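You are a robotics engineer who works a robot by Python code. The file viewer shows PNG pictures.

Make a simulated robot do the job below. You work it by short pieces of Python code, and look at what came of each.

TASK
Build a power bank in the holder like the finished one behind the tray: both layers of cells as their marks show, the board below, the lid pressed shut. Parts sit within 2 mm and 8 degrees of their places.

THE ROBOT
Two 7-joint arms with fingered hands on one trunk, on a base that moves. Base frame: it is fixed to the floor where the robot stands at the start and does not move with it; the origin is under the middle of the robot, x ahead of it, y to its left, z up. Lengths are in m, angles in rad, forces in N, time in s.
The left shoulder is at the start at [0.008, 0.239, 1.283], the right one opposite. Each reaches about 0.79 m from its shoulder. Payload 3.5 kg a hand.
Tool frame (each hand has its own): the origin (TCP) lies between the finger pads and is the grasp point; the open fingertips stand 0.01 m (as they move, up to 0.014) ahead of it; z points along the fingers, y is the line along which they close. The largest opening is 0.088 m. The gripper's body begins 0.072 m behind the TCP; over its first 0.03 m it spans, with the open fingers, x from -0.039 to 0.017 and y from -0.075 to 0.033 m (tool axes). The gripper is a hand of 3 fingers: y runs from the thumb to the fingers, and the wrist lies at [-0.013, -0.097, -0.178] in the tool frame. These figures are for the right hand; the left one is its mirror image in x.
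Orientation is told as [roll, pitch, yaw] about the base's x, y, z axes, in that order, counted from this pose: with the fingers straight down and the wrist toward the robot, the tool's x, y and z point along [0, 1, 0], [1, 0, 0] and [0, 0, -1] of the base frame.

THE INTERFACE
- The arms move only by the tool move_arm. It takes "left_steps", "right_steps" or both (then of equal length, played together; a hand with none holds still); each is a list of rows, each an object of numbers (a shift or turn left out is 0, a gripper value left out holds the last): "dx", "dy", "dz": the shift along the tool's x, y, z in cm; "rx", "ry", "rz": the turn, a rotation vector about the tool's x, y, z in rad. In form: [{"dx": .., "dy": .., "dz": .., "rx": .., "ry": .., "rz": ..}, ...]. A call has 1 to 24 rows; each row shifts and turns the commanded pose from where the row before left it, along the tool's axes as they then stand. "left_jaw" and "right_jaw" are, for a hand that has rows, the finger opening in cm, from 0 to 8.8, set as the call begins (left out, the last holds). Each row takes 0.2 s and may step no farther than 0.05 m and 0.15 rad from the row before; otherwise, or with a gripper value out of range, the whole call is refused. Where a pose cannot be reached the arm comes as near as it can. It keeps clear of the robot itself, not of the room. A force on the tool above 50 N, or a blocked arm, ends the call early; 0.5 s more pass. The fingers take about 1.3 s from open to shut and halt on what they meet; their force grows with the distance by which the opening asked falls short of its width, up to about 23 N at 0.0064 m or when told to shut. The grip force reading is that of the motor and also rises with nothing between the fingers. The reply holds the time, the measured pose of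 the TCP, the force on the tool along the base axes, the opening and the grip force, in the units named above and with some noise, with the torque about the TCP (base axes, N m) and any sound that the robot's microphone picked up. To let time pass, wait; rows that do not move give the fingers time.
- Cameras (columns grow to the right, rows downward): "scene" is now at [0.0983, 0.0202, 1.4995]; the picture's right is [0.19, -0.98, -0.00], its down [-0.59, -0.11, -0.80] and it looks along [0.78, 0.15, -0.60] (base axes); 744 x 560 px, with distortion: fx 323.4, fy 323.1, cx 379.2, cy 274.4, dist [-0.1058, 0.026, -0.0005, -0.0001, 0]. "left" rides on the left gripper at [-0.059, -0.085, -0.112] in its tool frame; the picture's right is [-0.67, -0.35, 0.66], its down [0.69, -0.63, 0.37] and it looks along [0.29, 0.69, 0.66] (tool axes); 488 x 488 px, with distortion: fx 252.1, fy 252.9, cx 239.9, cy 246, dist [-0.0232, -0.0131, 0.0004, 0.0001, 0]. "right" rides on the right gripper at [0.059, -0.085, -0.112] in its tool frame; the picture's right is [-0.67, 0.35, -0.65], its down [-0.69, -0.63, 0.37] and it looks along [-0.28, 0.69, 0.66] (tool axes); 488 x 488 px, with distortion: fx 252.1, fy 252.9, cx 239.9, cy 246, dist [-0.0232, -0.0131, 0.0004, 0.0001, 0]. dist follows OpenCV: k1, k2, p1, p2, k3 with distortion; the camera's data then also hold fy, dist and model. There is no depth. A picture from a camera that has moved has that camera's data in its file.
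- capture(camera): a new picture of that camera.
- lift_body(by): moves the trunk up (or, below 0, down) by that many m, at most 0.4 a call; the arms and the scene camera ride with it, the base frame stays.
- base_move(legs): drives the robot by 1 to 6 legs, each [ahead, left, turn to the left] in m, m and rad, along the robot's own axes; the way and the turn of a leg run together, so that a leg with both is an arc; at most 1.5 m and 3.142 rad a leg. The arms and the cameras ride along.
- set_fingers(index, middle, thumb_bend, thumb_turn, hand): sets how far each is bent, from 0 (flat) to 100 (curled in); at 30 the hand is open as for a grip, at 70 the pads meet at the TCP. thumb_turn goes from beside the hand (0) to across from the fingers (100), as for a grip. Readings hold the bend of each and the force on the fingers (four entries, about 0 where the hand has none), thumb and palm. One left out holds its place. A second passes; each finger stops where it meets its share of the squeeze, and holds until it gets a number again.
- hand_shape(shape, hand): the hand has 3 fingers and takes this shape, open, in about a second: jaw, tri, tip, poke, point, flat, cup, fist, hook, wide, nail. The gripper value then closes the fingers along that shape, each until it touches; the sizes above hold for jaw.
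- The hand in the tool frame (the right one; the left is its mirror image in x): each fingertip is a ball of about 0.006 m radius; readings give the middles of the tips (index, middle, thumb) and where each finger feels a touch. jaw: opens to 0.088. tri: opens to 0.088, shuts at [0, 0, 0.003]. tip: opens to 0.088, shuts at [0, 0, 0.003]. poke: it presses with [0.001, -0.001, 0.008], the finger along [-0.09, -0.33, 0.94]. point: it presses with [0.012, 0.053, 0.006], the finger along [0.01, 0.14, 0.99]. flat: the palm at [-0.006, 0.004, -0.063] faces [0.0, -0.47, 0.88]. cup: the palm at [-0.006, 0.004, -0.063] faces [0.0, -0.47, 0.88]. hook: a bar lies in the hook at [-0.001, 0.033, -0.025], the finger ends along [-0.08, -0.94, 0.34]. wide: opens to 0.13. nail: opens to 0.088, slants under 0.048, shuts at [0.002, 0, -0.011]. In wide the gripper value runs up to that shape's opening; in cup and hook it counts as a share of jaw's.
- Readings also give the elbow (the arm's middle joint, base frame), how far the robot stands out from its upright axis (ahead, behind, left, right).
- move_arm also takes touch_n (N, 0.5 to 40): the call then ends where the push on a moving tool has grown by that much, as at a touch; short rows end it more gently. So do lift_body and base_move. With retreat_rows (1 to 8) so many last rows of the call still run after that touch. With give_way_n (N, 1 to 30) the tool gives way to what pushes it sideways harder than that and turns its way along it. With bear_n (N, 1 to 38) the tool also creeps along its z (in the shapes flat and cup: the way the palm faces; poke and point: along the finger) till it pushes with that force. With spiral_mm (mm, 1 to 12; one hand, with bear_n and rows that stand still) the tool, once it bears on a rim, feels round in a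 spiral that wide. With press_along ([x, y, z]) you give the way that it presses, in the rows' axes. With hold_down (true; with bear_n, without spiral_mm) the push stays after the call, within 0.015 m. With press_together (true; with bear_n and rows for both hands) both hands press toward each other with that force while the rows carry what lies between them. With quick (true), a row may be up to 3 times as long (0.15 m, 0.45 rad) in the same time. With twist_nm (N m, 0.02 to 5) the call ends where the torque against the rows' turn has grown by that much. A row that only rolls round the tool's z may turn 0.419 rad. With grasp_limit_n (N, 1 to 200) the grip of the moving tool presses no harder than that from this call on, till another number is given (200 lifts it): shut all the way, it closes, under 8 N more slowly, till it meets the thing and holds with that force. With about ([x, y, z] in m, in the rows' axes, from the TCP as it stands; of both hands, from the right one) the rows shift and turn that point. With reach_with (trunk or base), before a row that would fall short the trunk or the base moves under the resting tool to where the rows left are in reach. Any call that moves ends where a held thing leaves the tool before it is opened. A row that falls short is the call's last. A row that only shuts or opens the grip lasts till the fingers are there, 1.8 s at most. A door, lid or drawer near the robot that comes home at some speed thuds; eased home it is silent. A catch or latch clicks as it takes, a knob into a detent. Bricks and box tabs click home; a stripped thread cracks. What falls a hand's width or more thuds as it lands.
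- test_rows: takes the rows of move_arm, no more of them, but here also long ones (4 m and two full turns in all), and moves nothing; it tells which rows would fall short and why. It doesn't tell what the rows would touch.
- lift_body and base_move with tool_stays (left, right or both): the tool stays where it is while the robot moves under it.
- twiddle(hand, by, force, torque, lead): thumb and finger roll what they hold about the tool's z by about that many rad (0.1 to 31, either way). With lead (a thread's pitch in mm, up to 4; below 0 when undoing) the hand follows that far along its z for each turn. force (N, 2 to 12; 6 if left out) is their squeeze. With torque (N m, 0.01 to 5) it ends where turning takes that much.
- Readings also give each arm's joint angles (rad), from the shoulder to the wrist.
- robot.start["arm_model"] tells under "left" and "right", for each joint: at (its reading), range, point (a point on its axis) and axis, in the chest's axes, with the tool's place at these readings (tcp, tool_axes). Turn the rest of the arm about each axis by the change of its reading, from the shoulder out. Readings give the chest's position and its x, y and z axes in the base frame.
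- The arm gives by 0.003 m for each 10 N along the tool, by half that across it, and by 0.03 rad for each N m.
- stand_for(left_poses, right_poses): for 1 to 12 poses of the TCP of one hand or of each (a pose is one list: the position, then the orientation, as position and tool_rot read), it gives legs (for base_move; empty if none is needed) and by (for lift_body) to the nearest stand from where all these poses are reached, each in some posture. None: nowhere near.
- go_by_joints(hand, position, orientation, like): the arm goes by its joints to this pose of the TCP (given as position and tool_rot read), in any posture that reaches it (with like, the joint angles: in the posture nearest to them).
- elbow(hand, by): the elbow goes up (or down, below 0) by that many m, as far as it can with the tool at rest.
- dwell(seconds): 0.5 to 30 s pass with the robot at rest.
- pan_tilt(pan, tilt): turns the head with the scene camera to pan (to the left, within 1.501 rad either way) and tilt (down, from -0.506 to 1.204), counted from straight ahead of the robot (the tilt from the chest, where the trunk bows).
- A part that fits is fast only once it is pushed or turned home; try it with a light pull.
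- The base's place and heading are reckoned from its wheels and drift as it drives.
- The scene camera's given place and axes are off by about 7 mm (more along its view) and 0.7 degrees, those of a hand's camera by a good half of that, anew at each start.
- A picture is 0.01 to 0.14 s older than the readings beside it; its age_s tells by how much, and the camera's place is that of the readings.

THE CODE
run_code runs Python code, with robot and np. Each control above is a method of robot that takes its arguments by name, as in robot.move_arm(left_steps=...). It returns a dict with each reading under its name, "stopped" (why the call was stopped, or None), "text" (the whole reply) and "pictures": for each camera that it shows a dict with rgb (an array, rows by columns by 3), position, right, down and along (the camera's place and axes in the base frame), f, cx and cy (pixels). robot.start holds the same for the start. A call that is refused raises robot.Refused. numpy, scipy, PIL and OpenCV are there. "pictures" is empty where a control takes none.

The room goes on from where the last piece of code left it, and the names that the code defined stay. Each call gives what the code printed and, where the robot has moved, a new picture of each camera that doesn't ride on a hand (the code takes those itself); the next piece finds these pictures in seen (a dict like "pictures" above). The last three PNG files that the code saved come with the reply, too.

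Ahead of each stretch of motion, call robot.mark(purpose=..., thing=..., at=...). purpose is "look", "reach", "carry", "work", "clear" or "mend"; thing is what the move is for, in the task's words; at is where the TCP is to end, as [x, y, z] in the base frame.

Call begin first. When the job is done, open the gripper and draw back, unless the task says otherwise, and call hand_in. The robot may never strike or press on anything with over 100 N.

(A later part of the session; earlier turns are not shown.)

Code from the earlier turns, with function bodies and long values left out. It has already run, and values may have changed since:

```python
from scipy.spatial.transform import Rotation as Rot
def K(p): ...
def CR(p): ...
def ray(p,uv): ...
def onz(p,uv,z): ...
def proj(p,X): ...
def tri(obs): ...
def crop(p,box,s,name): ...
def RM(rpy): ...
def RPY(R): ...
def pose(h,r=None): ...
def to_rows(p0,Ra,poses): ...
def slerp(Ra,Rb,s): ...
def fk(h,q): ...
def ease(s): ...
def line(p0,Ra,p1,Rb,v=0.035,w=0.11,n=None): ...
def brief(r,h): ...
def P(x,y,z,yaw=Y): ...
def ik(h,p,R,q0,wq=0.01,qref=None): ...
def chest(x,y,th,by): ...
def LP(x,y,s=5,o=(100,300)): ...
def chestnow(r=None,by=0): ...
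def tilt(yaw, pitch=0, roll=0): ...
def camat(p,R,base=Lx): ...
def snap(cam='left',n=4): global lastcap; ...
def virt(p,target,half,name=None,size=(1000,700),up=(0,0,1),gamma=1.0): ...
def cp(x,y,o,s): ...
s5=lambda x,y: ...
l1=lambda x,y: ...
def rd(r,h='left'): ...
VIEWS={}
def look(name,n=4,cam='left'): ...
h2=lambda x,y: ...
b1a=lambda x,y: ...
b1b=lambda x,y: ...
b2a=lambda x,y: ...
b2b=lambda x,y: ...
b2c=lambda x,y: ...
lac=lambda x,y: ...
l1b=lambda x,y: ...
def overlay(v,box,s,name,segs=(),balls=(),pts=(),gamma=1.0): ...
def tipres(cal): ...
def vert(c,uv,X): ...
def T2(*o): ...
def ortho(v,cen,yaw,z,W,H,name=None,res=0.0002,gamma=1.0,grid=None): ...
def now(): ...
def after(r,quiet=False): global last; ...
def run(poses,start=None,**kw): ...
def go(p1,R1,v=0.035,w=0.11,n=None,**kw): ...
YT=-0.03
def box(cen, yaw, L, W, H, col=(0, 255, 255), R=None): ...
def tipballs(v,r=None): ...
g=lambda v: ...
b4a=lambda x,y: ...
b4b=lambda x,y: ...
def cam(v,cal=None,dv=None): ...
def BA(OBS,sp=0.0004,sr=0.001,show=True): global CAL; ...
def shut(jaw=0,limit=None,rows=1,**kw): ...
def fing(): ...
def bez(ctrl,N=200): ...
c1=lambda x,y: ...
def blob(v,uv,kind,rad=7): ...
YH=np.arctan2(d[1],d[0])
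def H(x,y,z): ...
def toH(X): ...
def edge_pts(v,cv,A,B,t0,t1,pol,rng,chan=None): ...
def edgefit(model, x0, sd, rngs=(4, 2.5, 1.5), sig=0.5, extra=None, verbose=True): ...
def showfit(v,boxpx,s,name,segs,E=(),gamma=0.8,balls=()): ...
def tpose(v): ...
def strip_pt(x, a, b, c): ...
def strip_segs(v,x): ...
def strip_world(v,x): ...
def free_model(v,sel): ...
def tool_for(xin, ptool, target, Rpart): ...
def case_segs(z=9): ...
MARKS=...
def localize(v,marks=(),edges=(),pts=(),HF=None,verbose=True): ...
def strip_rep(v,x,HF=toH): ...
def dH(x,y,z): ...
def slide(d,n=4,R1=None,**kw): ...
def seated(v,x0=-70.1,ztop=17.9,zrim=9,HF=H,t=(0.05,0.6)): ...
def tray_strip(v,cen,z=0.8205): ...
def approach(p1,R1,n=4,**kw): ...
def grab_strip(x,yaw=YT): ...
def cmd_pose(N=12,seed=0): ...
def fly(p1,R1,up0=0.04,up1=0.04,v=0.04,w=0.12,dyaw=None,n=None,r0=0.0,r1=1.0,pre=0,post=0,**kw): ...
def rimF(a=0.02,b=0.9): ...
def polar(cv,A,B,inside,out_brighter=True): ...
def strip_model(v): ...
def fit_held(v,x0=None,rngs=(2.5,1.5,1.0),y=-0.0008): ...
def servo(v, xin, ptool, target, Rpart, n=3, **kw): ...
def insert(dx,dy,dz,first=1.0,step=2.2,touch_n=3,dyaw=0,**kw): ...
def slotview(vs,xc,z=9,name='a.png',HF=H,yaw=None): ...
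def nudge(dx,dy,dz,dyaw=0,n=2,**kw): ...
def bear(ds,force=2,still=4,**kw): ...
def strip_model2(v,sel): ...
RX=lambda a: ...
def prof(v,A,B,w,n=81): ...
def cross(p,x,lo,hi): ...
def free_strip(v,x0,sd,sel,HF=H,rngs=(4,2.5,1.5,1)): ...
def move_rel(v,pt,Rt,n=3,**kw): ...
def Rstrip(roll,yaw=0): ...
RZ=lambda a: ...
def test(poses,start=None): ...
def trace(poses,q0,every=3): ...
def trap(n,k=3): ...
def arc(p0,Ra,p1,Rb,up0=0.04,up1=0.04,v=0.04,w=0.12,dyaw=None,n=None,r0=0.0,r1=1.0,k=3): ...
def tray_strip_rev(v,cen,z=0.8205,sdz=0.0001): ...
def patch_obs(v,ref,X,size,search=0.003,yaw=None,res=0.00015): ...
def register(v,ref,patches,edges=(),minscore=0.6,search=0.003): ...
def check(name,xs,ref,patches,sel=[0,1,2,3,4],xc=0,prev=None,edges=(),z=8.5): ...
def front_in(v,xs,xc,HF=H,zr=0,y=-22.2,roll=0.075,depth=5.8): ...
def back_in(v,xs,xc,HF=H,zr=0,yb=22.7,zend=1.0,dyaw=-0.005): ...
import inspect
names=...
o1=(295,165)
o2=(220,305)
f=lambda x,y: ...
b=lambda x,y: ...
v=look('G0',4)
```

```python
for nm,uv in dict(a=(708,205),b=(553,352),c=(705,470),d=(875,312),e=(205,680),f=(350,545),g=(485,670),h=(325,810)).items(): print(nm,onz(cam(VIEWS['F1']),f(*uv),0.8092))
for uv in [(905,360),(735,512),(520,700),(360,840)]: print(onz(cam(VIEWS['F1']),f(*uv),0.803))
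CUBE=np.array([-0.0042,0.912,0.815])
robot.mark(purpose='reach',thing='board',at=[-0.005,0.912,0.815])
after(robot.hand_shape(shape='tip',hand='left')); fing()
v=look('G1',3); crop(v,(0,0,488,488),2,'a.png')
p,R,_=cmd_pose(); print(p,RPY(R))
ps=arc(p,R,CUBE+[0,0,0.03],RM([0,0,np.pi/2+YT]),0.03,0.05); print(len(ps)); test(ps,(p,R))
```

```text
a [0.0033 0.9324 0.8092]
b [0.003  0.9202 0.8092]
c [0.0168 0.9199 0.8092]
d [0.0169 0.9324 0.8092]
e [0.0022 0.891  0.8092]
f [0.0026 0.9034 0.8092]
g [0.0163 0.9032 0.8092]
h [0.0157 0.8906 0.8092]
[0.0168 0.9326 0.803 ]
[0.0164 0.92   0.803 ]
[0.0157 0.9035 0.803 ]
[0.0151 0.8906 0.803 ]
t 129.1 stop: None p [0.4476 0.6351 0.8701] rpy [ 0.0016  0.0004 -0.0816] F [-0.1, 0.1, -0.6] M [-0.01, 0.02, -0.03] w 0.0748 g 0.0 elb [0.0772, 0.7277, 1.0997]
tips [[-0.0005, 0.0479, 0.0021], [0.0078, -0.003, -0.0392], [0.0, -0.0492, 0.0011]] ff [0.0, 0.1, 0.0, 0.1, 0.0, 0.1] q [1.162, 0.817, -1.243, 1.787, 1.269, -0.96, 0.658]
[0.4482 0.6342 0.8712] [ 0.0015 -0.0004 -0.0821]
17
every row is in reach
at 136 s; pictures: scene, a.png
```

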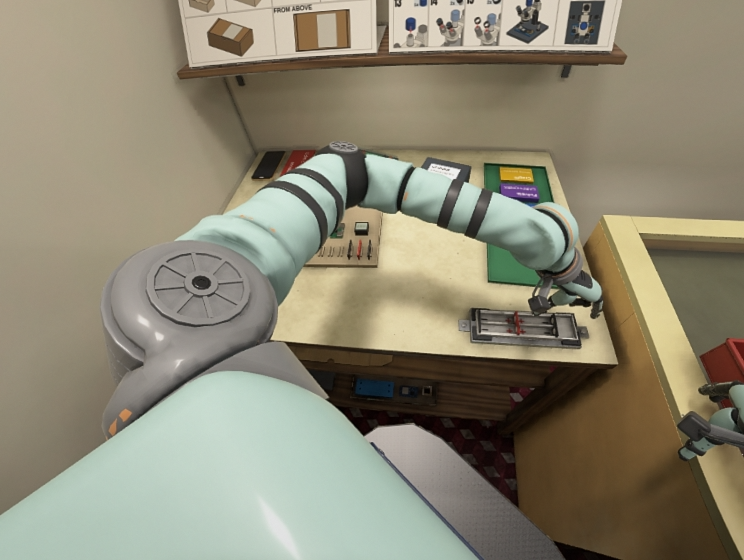

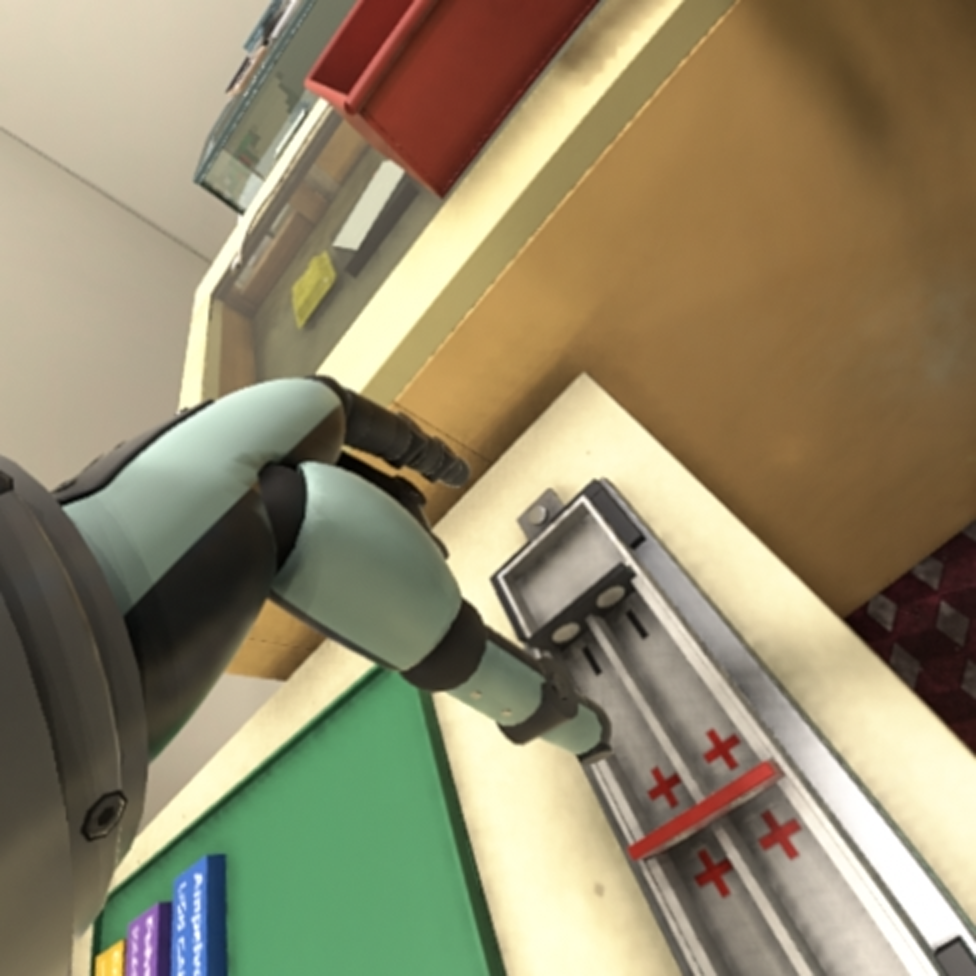

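```python
RT90=RM([0,0,np.pi/2+YT])
fly(CUBE+[-0.0008,0,0.018],RT90,up0=0.03,up1=0.05,left_jaw=2.2); fing()
v=look('G2',4); crop(v,(0,0,488,488),2,'a.png')
BRD=box([0.0008,0.9121,0.803],YT,0.032,0.0463,0.0016)+box(CUBE,YT,0.011,0.011,0.012,(255,0,0))
overlay(v,(190,200,350,360),6,'b.png',segs=BRD,balls=tipballs(v))
```

```text
t 146.4 stop: None p [-0.0056  0.9139  0.8301] rpy [0.0005 0.005  1.5357] F [-0.9, 0.8, -0.5] M [-0.01, -0.04, -0.01] w 0.0227 g 0.1 elb [-0.1767, 0.6744, 1.2089]
tips [[0.0003, 0.0159, 0.003], [0.0068, -0.0027, -0.0397], [-0.0003, -0.0165, 0.0022]] ff [0.1, 0.1, 0.0, 0.0, 0.1, 0.1] q [0.485, 1.749, -1.112, 1.815, 0.806, -0.742, 1.913]
at 146 s; pictures: scene, a.png, b.png
```

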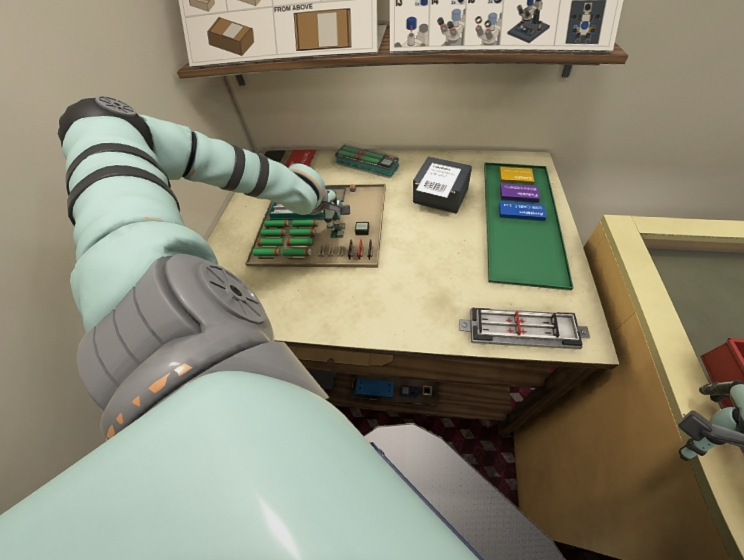

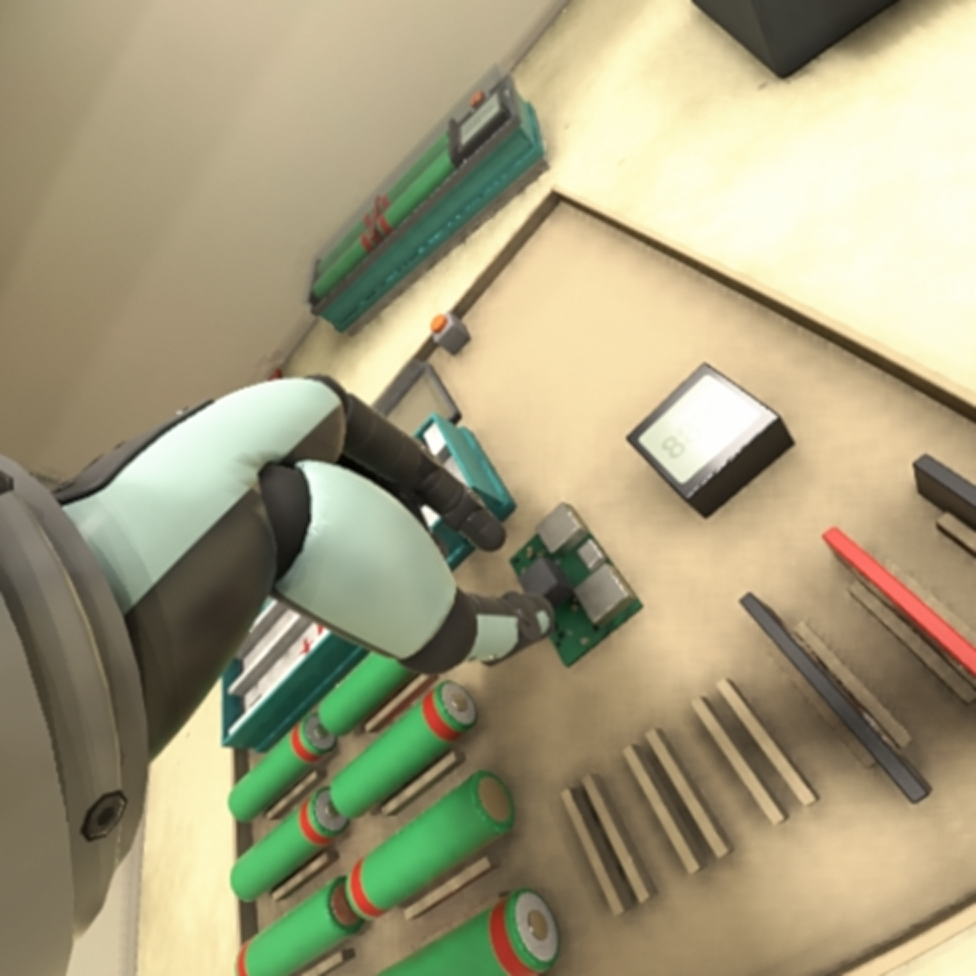

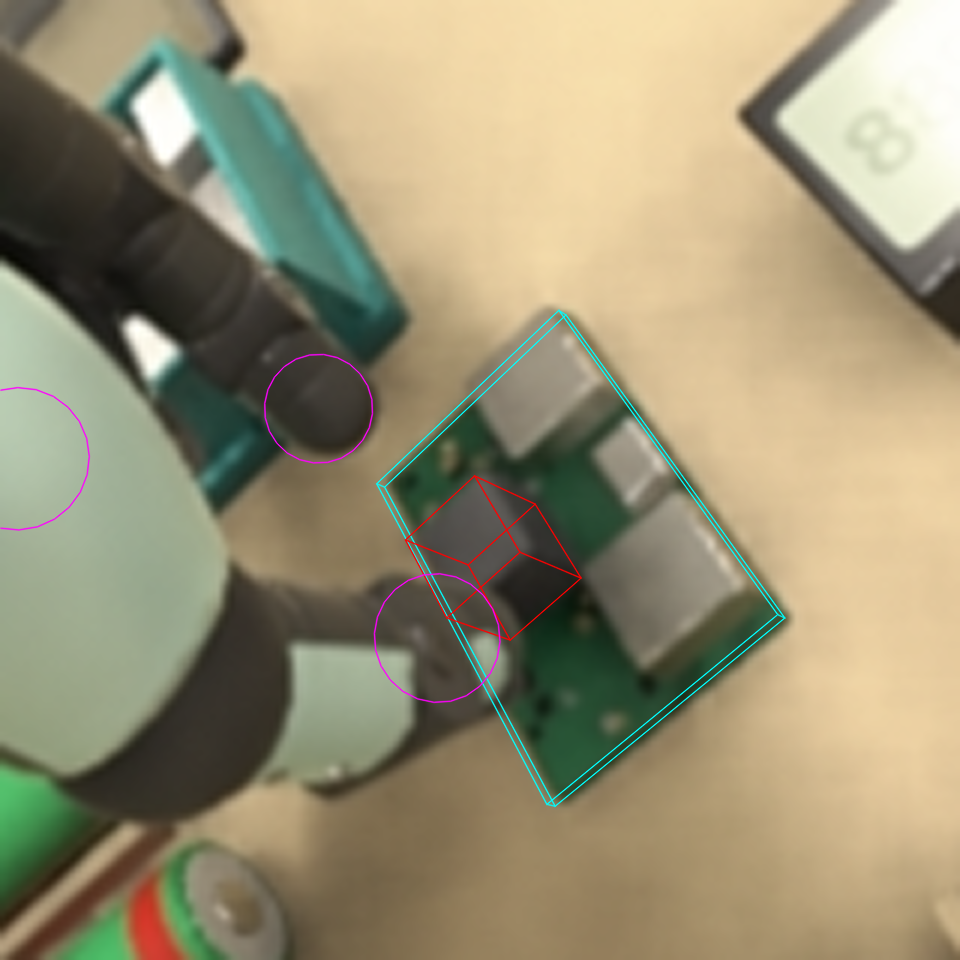

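```python
approach([-0.0048,0.9122,0.8148],RT90,n=4,touch_n=2.5)
v=look('G3',4)
overlay(v,(190,200,350,360),6,'b.png',segs=BRD,balls=tipballs(v))
```

```text
t 147.6 stop: None p [-0.0052  0.9119  0.8169] rpy [-0.0009 -0.0021  1.5472] F [-0.7, -0.3, -0.2] M [0.02, 0.02, -0.03] w 0.0227 g 0.1 elb [-0.1738, 0.6806, 1.2023]
at 148 s; pictures: scene, b.png
```

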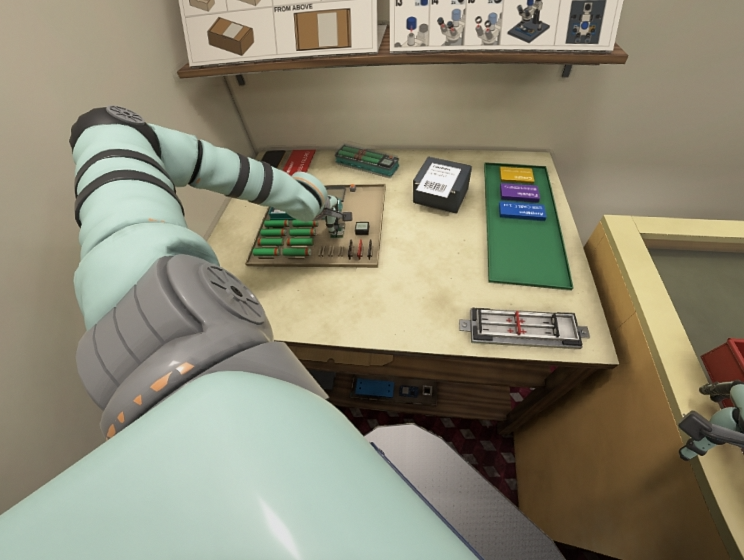

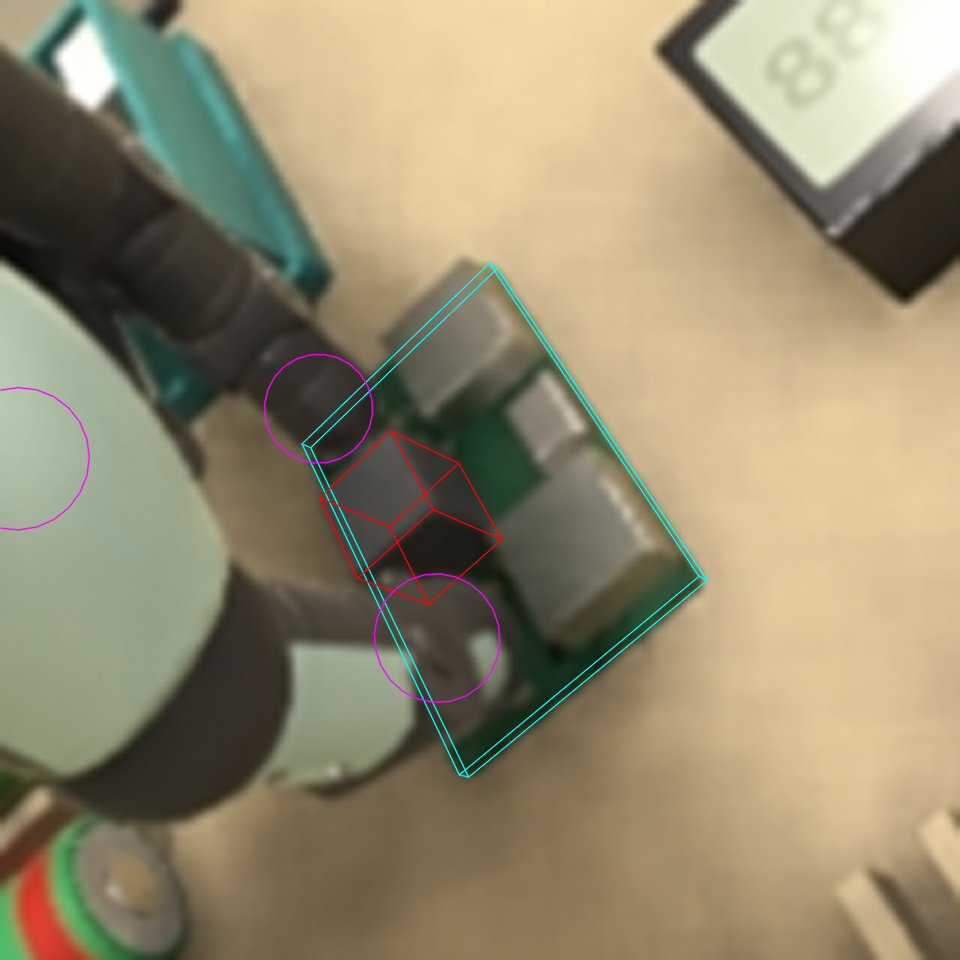

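```python
slide([0.0003,0,-0.0024],n=1,touch_n=2.5)
shut(0,limit=8); fing()
v=look('G4',4)
overlay(v,(190,200,350,360),6,'b.png',segs=BRD,balls=tipballs(v))
```

```text
t 148.3 stop: None p [-0.0053  0.9118  0.8138] rpy [-0.0005 -0.0045  1.5453] F [0.3, 0.1, 0.0] M [0.0, 0.03, 0.02] w 0.0227 g 0.0 elb [-0.1758, 0.6777, 1.1949]
t 149.8 stop: None p [-0.0053  0.9121  0.8139] rpy [-0.0008 -0.0048  1.5454] F [-0.4, 0.1, 0.2] M [-0.03, 0.0, 0.0] w 0.0078 g 8.1 elb [-0.1778, 0.6784, 1.1983]
   > left_mean force: [-0.09, 0.26, 0.09]
   > left_touch: [[-0.0005, 0.0054, 0.003], -, [-0.0018, -0.0075, 0.0018]]
tips [[-0.001, 0.0075, 0.0026], [0.0069, -0.0026, -0.0439], [-0.0002, -0.0109, 0.0021]] ff [6.5, 0.0, 0.0, 0.0, 6.6, 0.0] q [0.461, 1.7, -1.108, 1.792, 0.744, -0.757, 1.97]
at 150 s; pictures: scene, b.png
```

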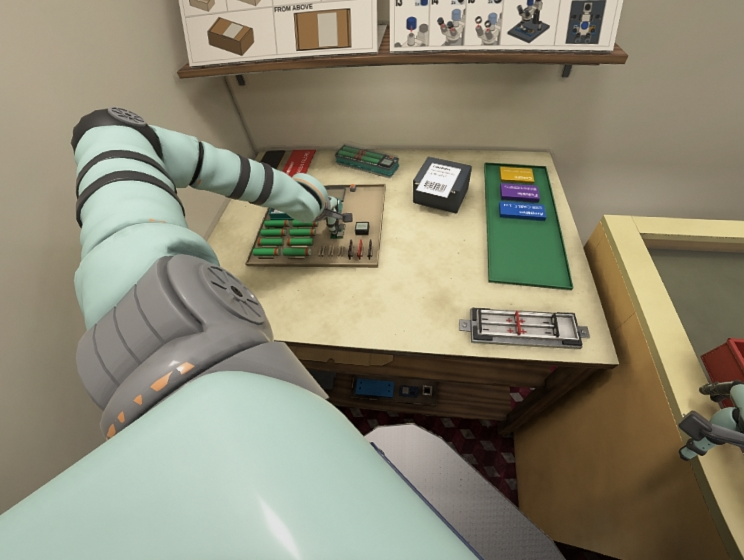

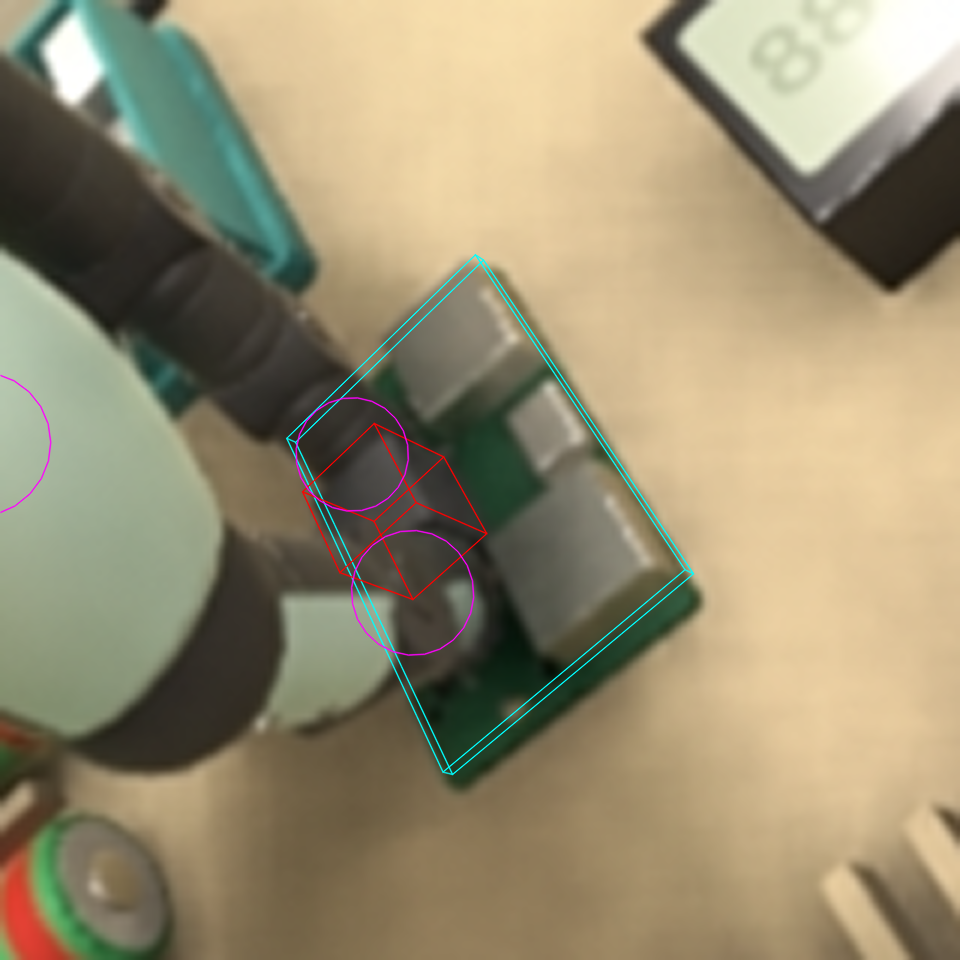

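```python
RH90=RM([0,0,np.pi/2+YH])
tgt=H(86.5,1.5,12.9+25)
robot.mark(purpose='carry',thing='board',at=H(86.5,1.5,13).round(4).tolist())
p,R,_=cmd_pose()
ps=arc(p+[0,0,0.015],R,tgt,RH90,0.05,0.05); test([(p+[0,0,0.015],R)]+ps,(p,R))
fly(tgt,RH90,up0=0.05,up1=0.05,pre=0.015); fing()
v=look('G5',5); crop(v,(0,0,488,488),2,'a.png')
overlay(v,(190,200,380,390),5,'b.png',segs=case_segs(),balls=tipballs(v))
```

```text
every row is in reach

t 154.6 stop: None p [0.4607 0.64   0.8509] rpy [-0.0017  0.0048  1.4939] F [0.6, 0.5, -0.8] M [-0.02, 0.0, 0.01] w 0.0092 g 8.3 elb [0.1809, 0.6653, 1.0575]
   > left_touch: [[-0.0008, 0.0058, 0.0031], -, [-0.0009, -0.0055, 0.0021]]
tips [[-0.0011, 0.0092, 0.0029], [0.0072, -0.0016, -0.0488], [-0.001, -0.011, 0.0014]] ff [7.0, 0.0, 0.0, 0.0, 7.0, 0.1] q [1.189, 0.387, -1.234, 1.56, 1.368, -2.276, 2.803]
at 155 s; pictures: scene, a.png, b.png
```

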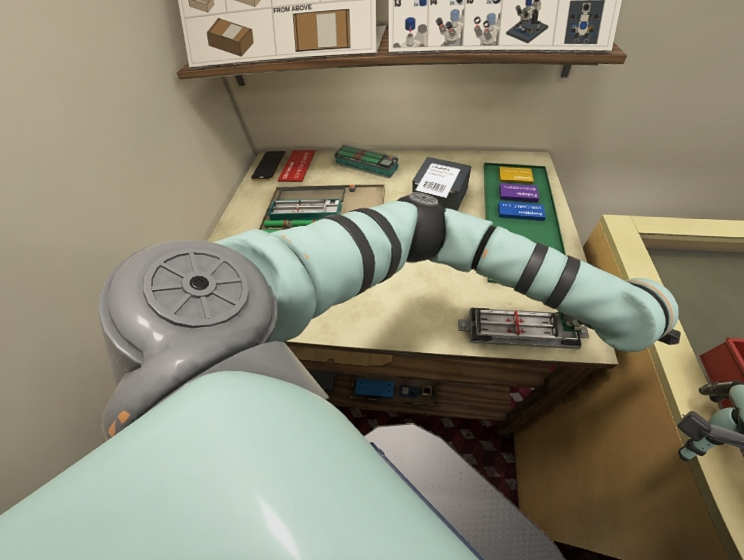

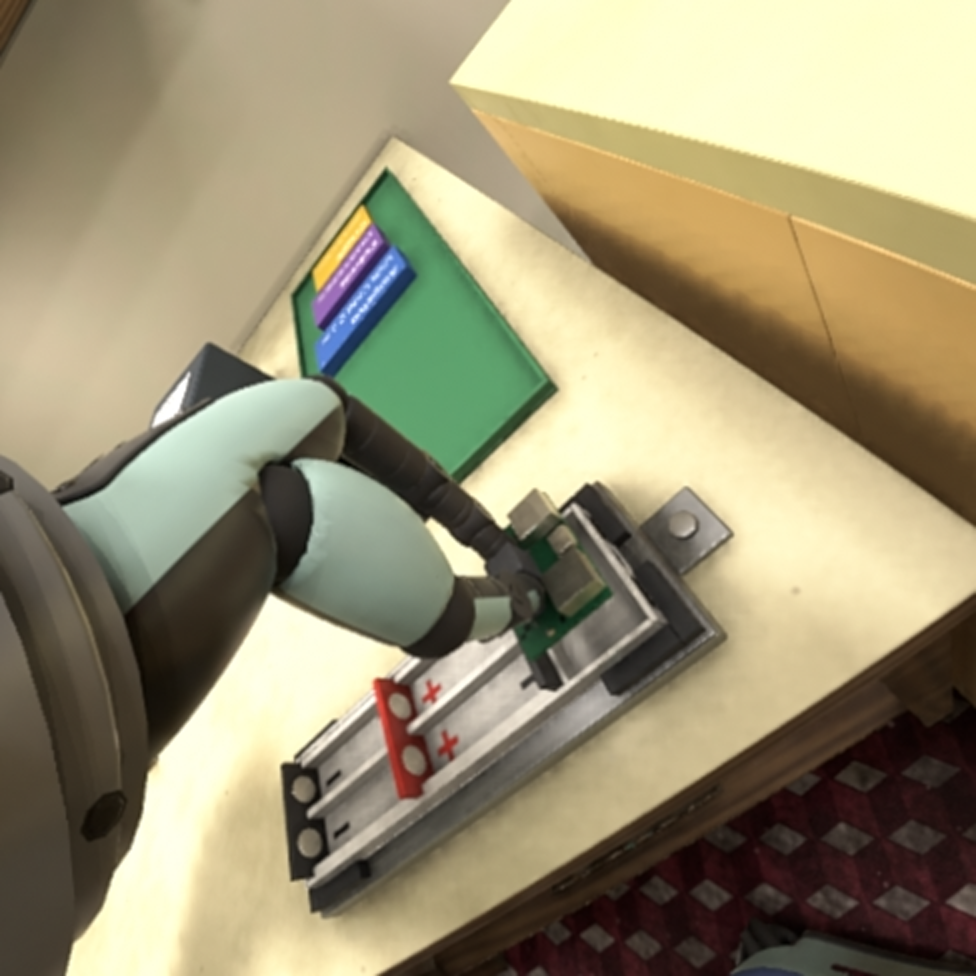

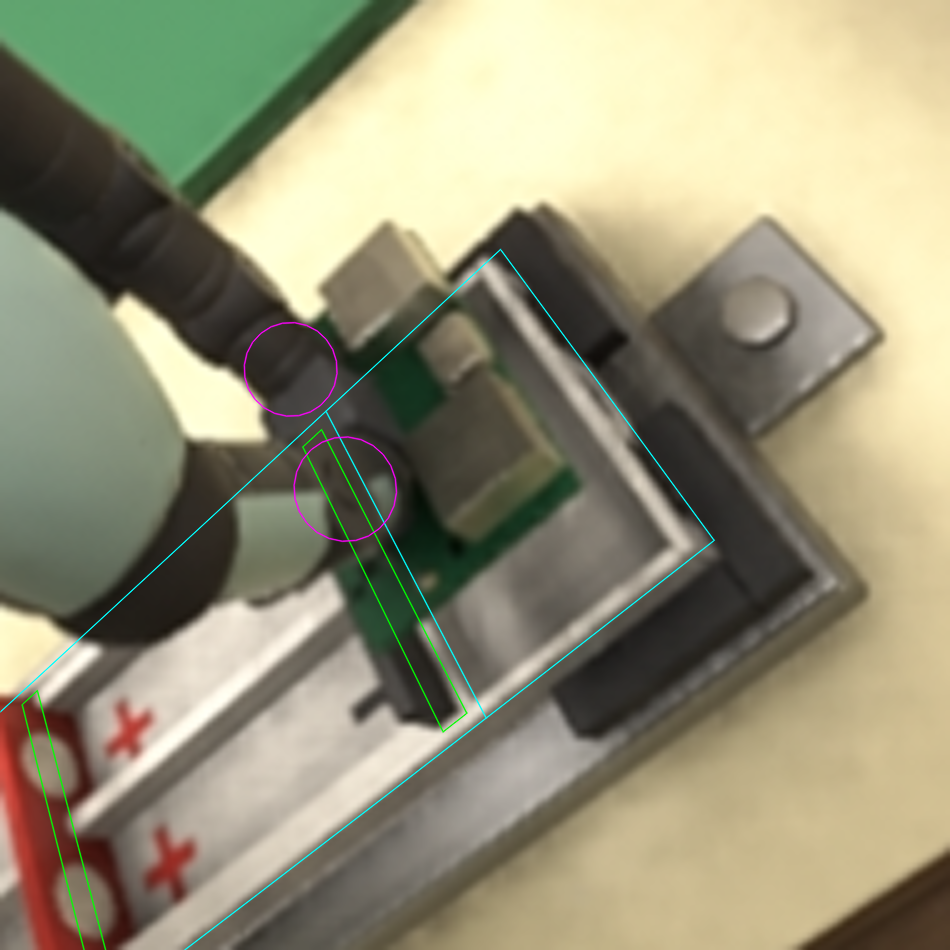

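```python
v=VIEWS['G5']
print('counter corner',T2(('G5',(226,40)),('S8',(605,216))))
X,_=T2(('G5',(226,40)),('S8',(605,216)))
print(onz(cam(v),(487,132),X[2]), 'camera',v['position'])
print(MARKS)
crop(v,(235,230,345,350),9,'a.png')
ortho(v,H(85,0,0)[:2],YH,H(0,0,9.2)[2],0.08,0.07,'b.png',res=0.00008,grid=0.005)
ortho(VIEWS['G1'],H(85,0,0)[:2],YH,H(0,0,9.2)[2],0.08,0.07,'c.png',res=0.00008,grid=0.005)
```

```text
counter corner (array([0.5984, 0.8665, 0.8788]), [(-0.0, 0.2), (0.1, -0.0)])
[0.5683 0.5888 0.8788] camera [0.5134 0.5498 0.9642]
{'pl_fl': (-11.7, -11, 'red'), 'pl_fr': (11.7, -11, 'red'), 'pl_bl': (-11.7, 11, 'red'), 'pl_br': (11.7, 11, 'red'), 'mi_fl': (-58.3, -11.05, 'd'), 'mi_bl': (-58.3, 11.05, 'd'), 'mi_fr': (58.3, -11.05, 'd'), 'mi_br': (58.3, 11.05, 'd')}
at 155 s; pictures: a.png, b.png, c.png
```

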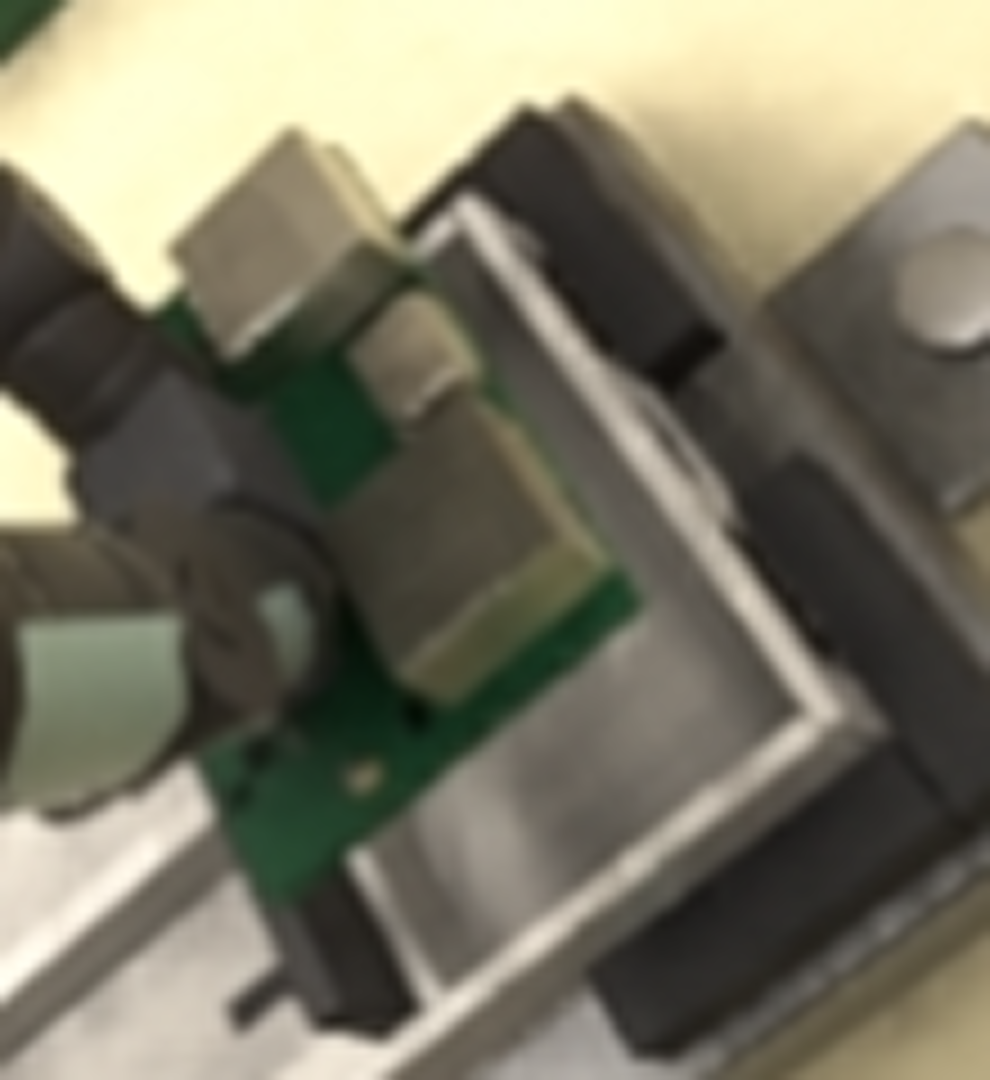

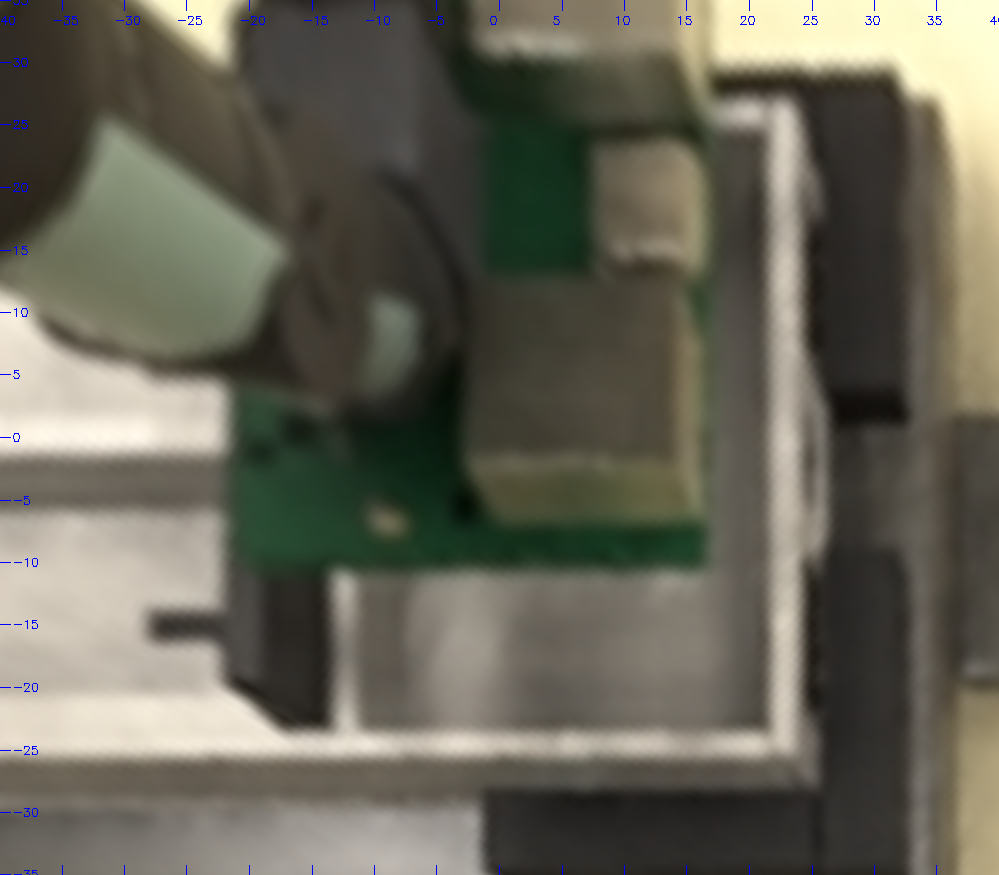

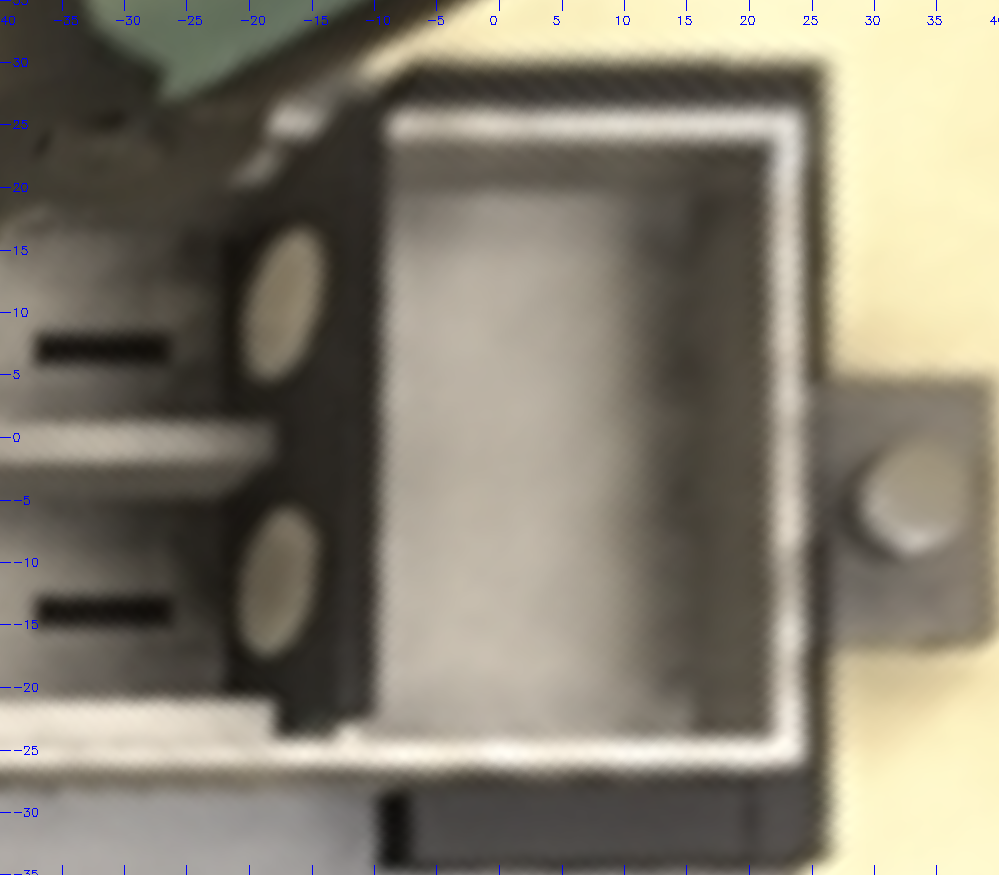

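```python
def board_edges(v,cv,W,s,sel):
    Lx,Ly,x0,x1,y0,y1,h,t=s
    E=dict(L=(W(-Lx,-Ly,0),W(-Lx,Ly,0),0.03,0.3),L2=(W(-Lx,-Ly,0),W(-Lx,Ly,0),0.7,0.97),Lf=(W(-Lx,-Ly,0),W(-Lx,Ly,0),0.03,0.15),
      Fb=(W(-Lx,-Ly,-t),W(Lx,-Ly,-t),0.08,0.95),Fb2=(W(-Lx,-Ly,-t),W(Lx,-Ly,-t),0.3,0.95),Ft=(W(-Lx,-Ly,0),W(Lx,-Ly,0),0.05,0.95),Bt=(W(-Lx,Ly,0),W(Lx,Ly,0),0.05,0.95),Bt2=(W(-Lx,Ly,0),W(Lx,Ly,0),0.05,0.35),
      Rb=(W(Lx,-Ly,-t),W(Lx,Ly,-t),0.03,0.97),Rb2=(W(Lx,-Ly,-t),W(Lx,Ly,-t),0.02,0.45),
      pbB=(W(x0,y1,h),W(x1,y1,h),0.1,0.9),pbL=(W(x0,y0,h),W(x0,y1,h),0.1,0.9),pfL=(W(x0,-y0,h),W(x0,-y1,h),0.1,0.9),pfB=(W(x0,-y0,h),W(x1,-y0,h),0.1,0.6),pfF=(W(x0,-y1,0),W(x1,-y1,0),0.1,0.9),
      pfFt=(W(x0,-y1,h),W(x1,-y1,h),0.1,0.9),pbFt=(W(x0,y0,h),W(x1,y0,h),0.1,0.9),pbR=(W(x1,y0,0),W(x1,y1,0),0.1,0.9),pfR=(W(x1,-y0,0),W(x1,-y1,0),0.1,0.9))
    return [(v,cv,*E[k],0) for k in sel]
SEL=dict(F1=['L','L2','Ft','Bt','Rb','pbB','pbL','pfL','pfB','pfFt','pbFt','pbR','pfR'],G2=['L2','Lf','Fb','Bt2','Rb2','pbB','pbL','pfL','pfB','pfF'],G3=['Lf','Fb','Rb2','pbB','pbL','pfL','pfB','pfF'])
def mB(x):
    out=[]
    for i,k in enumerate(SEL):
        v=VIEWS[k]; c=np.array([0.0008,0.9121,0.803])+x[9+3*i:12+3*i]; Rz=RZ(x[8])
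        W=lambda a,b,cc,c=c,Rz=Rz:c+Rz@np.array([a,b,cc])*0.001
        out+=board_edges(v,cam(v),W,x[:8],SEL[k])
    return out
x,E=edgefit(mB,[15.8,23.1,1.8,15.6,8.3,20.8,6.2,1.6,YT]+[0]*9,[1,1,1,1,1,1,1,0.1,0.02]+[0.001,0.001,0.0006]*3,rngs=(2,1.5,1))
BS=x[:8]
m=mB(x); n0=len(SEL['F1'])
showfit(VIEWS['F1'],np.array((295,165,395,260)),9,'a.png',[(e[2],e[3]) for e in m[:n0]],E[:n0])
showfit(VIEWS['G2'],np.array((240,240,340,340)),9,'b.png',[(e[2],e[3]) for e in m[n0:n0+10]],E[n0:n0+10])
```

```text
fit [15.9053 23.4172  2.0111 16.9179  8.0608 20.8914  6.3109  1.6021 -0.0348 -0.0001 -0.0002  0.0003  0.0007  0.     -0.001   0.0001 -0.0002  0.0003] sd [0.0665 0.0824 0.1022 0.1055 0.0688 0.089  0.1683 0.0919 0.0016 0.0003 0.0001 0.0005 0.0002 0.0003 0.0005 0.0002 0.0003 0.0004] rms 0.18 [12, 13, 23, 25, 50, 11, 11, 10, 6, 10, 11, 12, 11, 9, 5, 28, 8, 19, 11, 8, 10, 7, 12, 2, 29, 20, 11, 8, 10, 7, 13]
at 155 s; pictures: a.png, b.png
```

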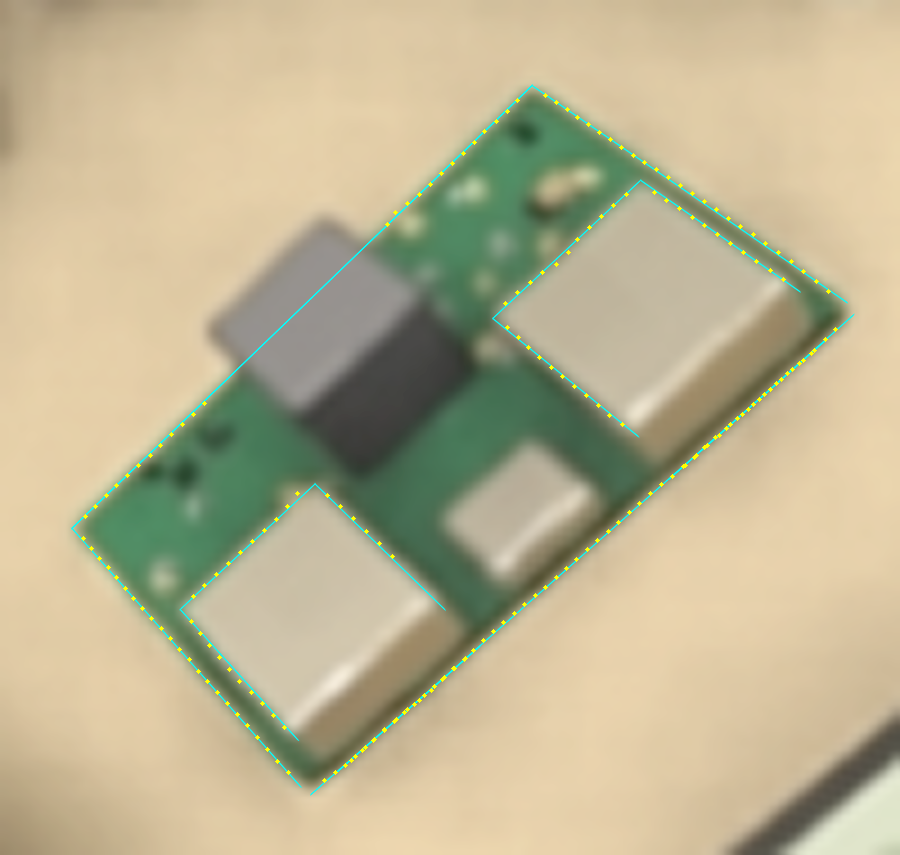

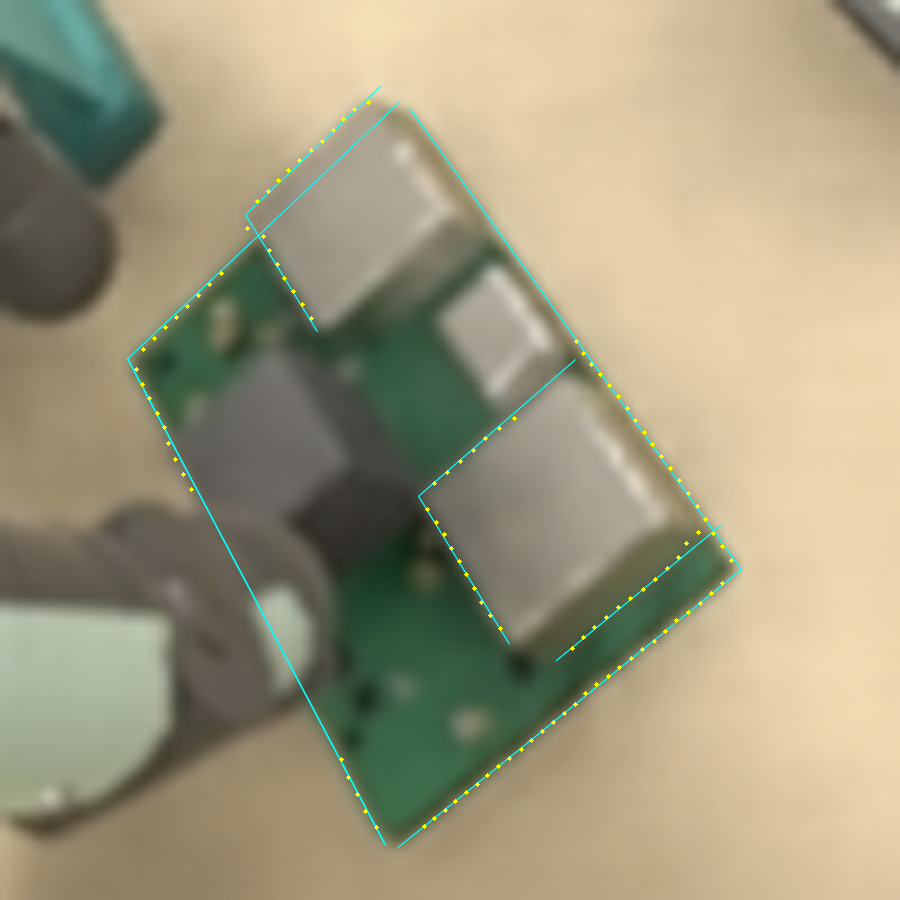

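```python
BS[3]=15.9
RBT=RM([0,0,np.pi/2]).T   # board axes in the tool when level
def board_in(v,x0=None,sel=['Lf','Fb','Rb2','pbB','pbL','pfL','pfB','pfF','pbR'],rngs=(4,2.5,1.5,1)):
    p,R=tpose(v); cv=cam(v)
    def m(x):
        Rb=Rot.from_rotvec(x[3:6]).as_matrix()@RBT
        W=lambda a,b,c:p+R@(x[:3]+Rb@np.array([a,b,c])*0.001)
        return board_edges(v,cv,W,BS,sel)
    x,E=edgefit(m,[-0.0062,-0.0012,0.0109,0,0,0] if x0 is None else x0,[0.0008,0.0005,0.0006,0.04,0.04,0.04],rngs=rngs)
    return x,E,m
def board_rep(v,x):
    p,R=tpose(v);Rb=Rot.from_rotvec(x[3:6]).as_matrix()@RBT
    for a,b in[(-1,-1),(1,-1),(1,1),(-1,1)]: print((a,b),toH(p+R@(x[:3]+Rb@np.array([a*15.8,b*23.3,-1.6])*0.001)).round(2))
v=VIEWS['G5']
E=localize(v,['pl_fr','pl_br','mi_fl','mi_bl'],[(H(-74.3,-26.1,9),H(111,-26.1,9),0.05,0.95,0)])
xb,E,m=board_in(v); board_rep(v,xb)
showfit(v,np.array((235,230,345,350)),8,'a.png',[(e[2],e[3]) for e in m(xb)],E)
ortho(v,H(85,0,0)[:2],YH,H(0,0,9.2)[2],0.08,0.07,'b.png',res=0.00008,grid=0.005)
x4,E4,m4=board_in(VIEWS['G4'])
```

```text
dv mm [-0.94  0.05 -1.7 ] [ 0.0003 -0.0009 -0.002 ] [[-0.2, 0.1], [-0.1, 0.0], [0.1, -0.3], [-0.0, -0.4]] [135]
fit [-0.0061 -0.0015  0.0113  0.0757  0.0394 -0.001 ] sd [0.0002 0.0003 0.0004 0.0075 0.0121 0.0054] rms 0.41 [5, 28, 16, 10, 7, 9, 6, 12, 7]
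(-1, -1) [ 74.13 -20.64  27.96]
(1, -1) [105.71 -20.56  26.8 ]
(1, 1) [105.46  25.89  23.07]
(-1, 1) [73.88 25.81 24.24]
fit [-0.0067 -0.0023  0.011   0.0044 -0.0098  0.0482] sd [0.0001 0.0002 0.0003 0.0073 0.0096 0.0047] rms 0.23 [5, 30, 20, 10, 8, 10, 7, 12, 8]
at 155 s; pictures: a.png, b.png
```

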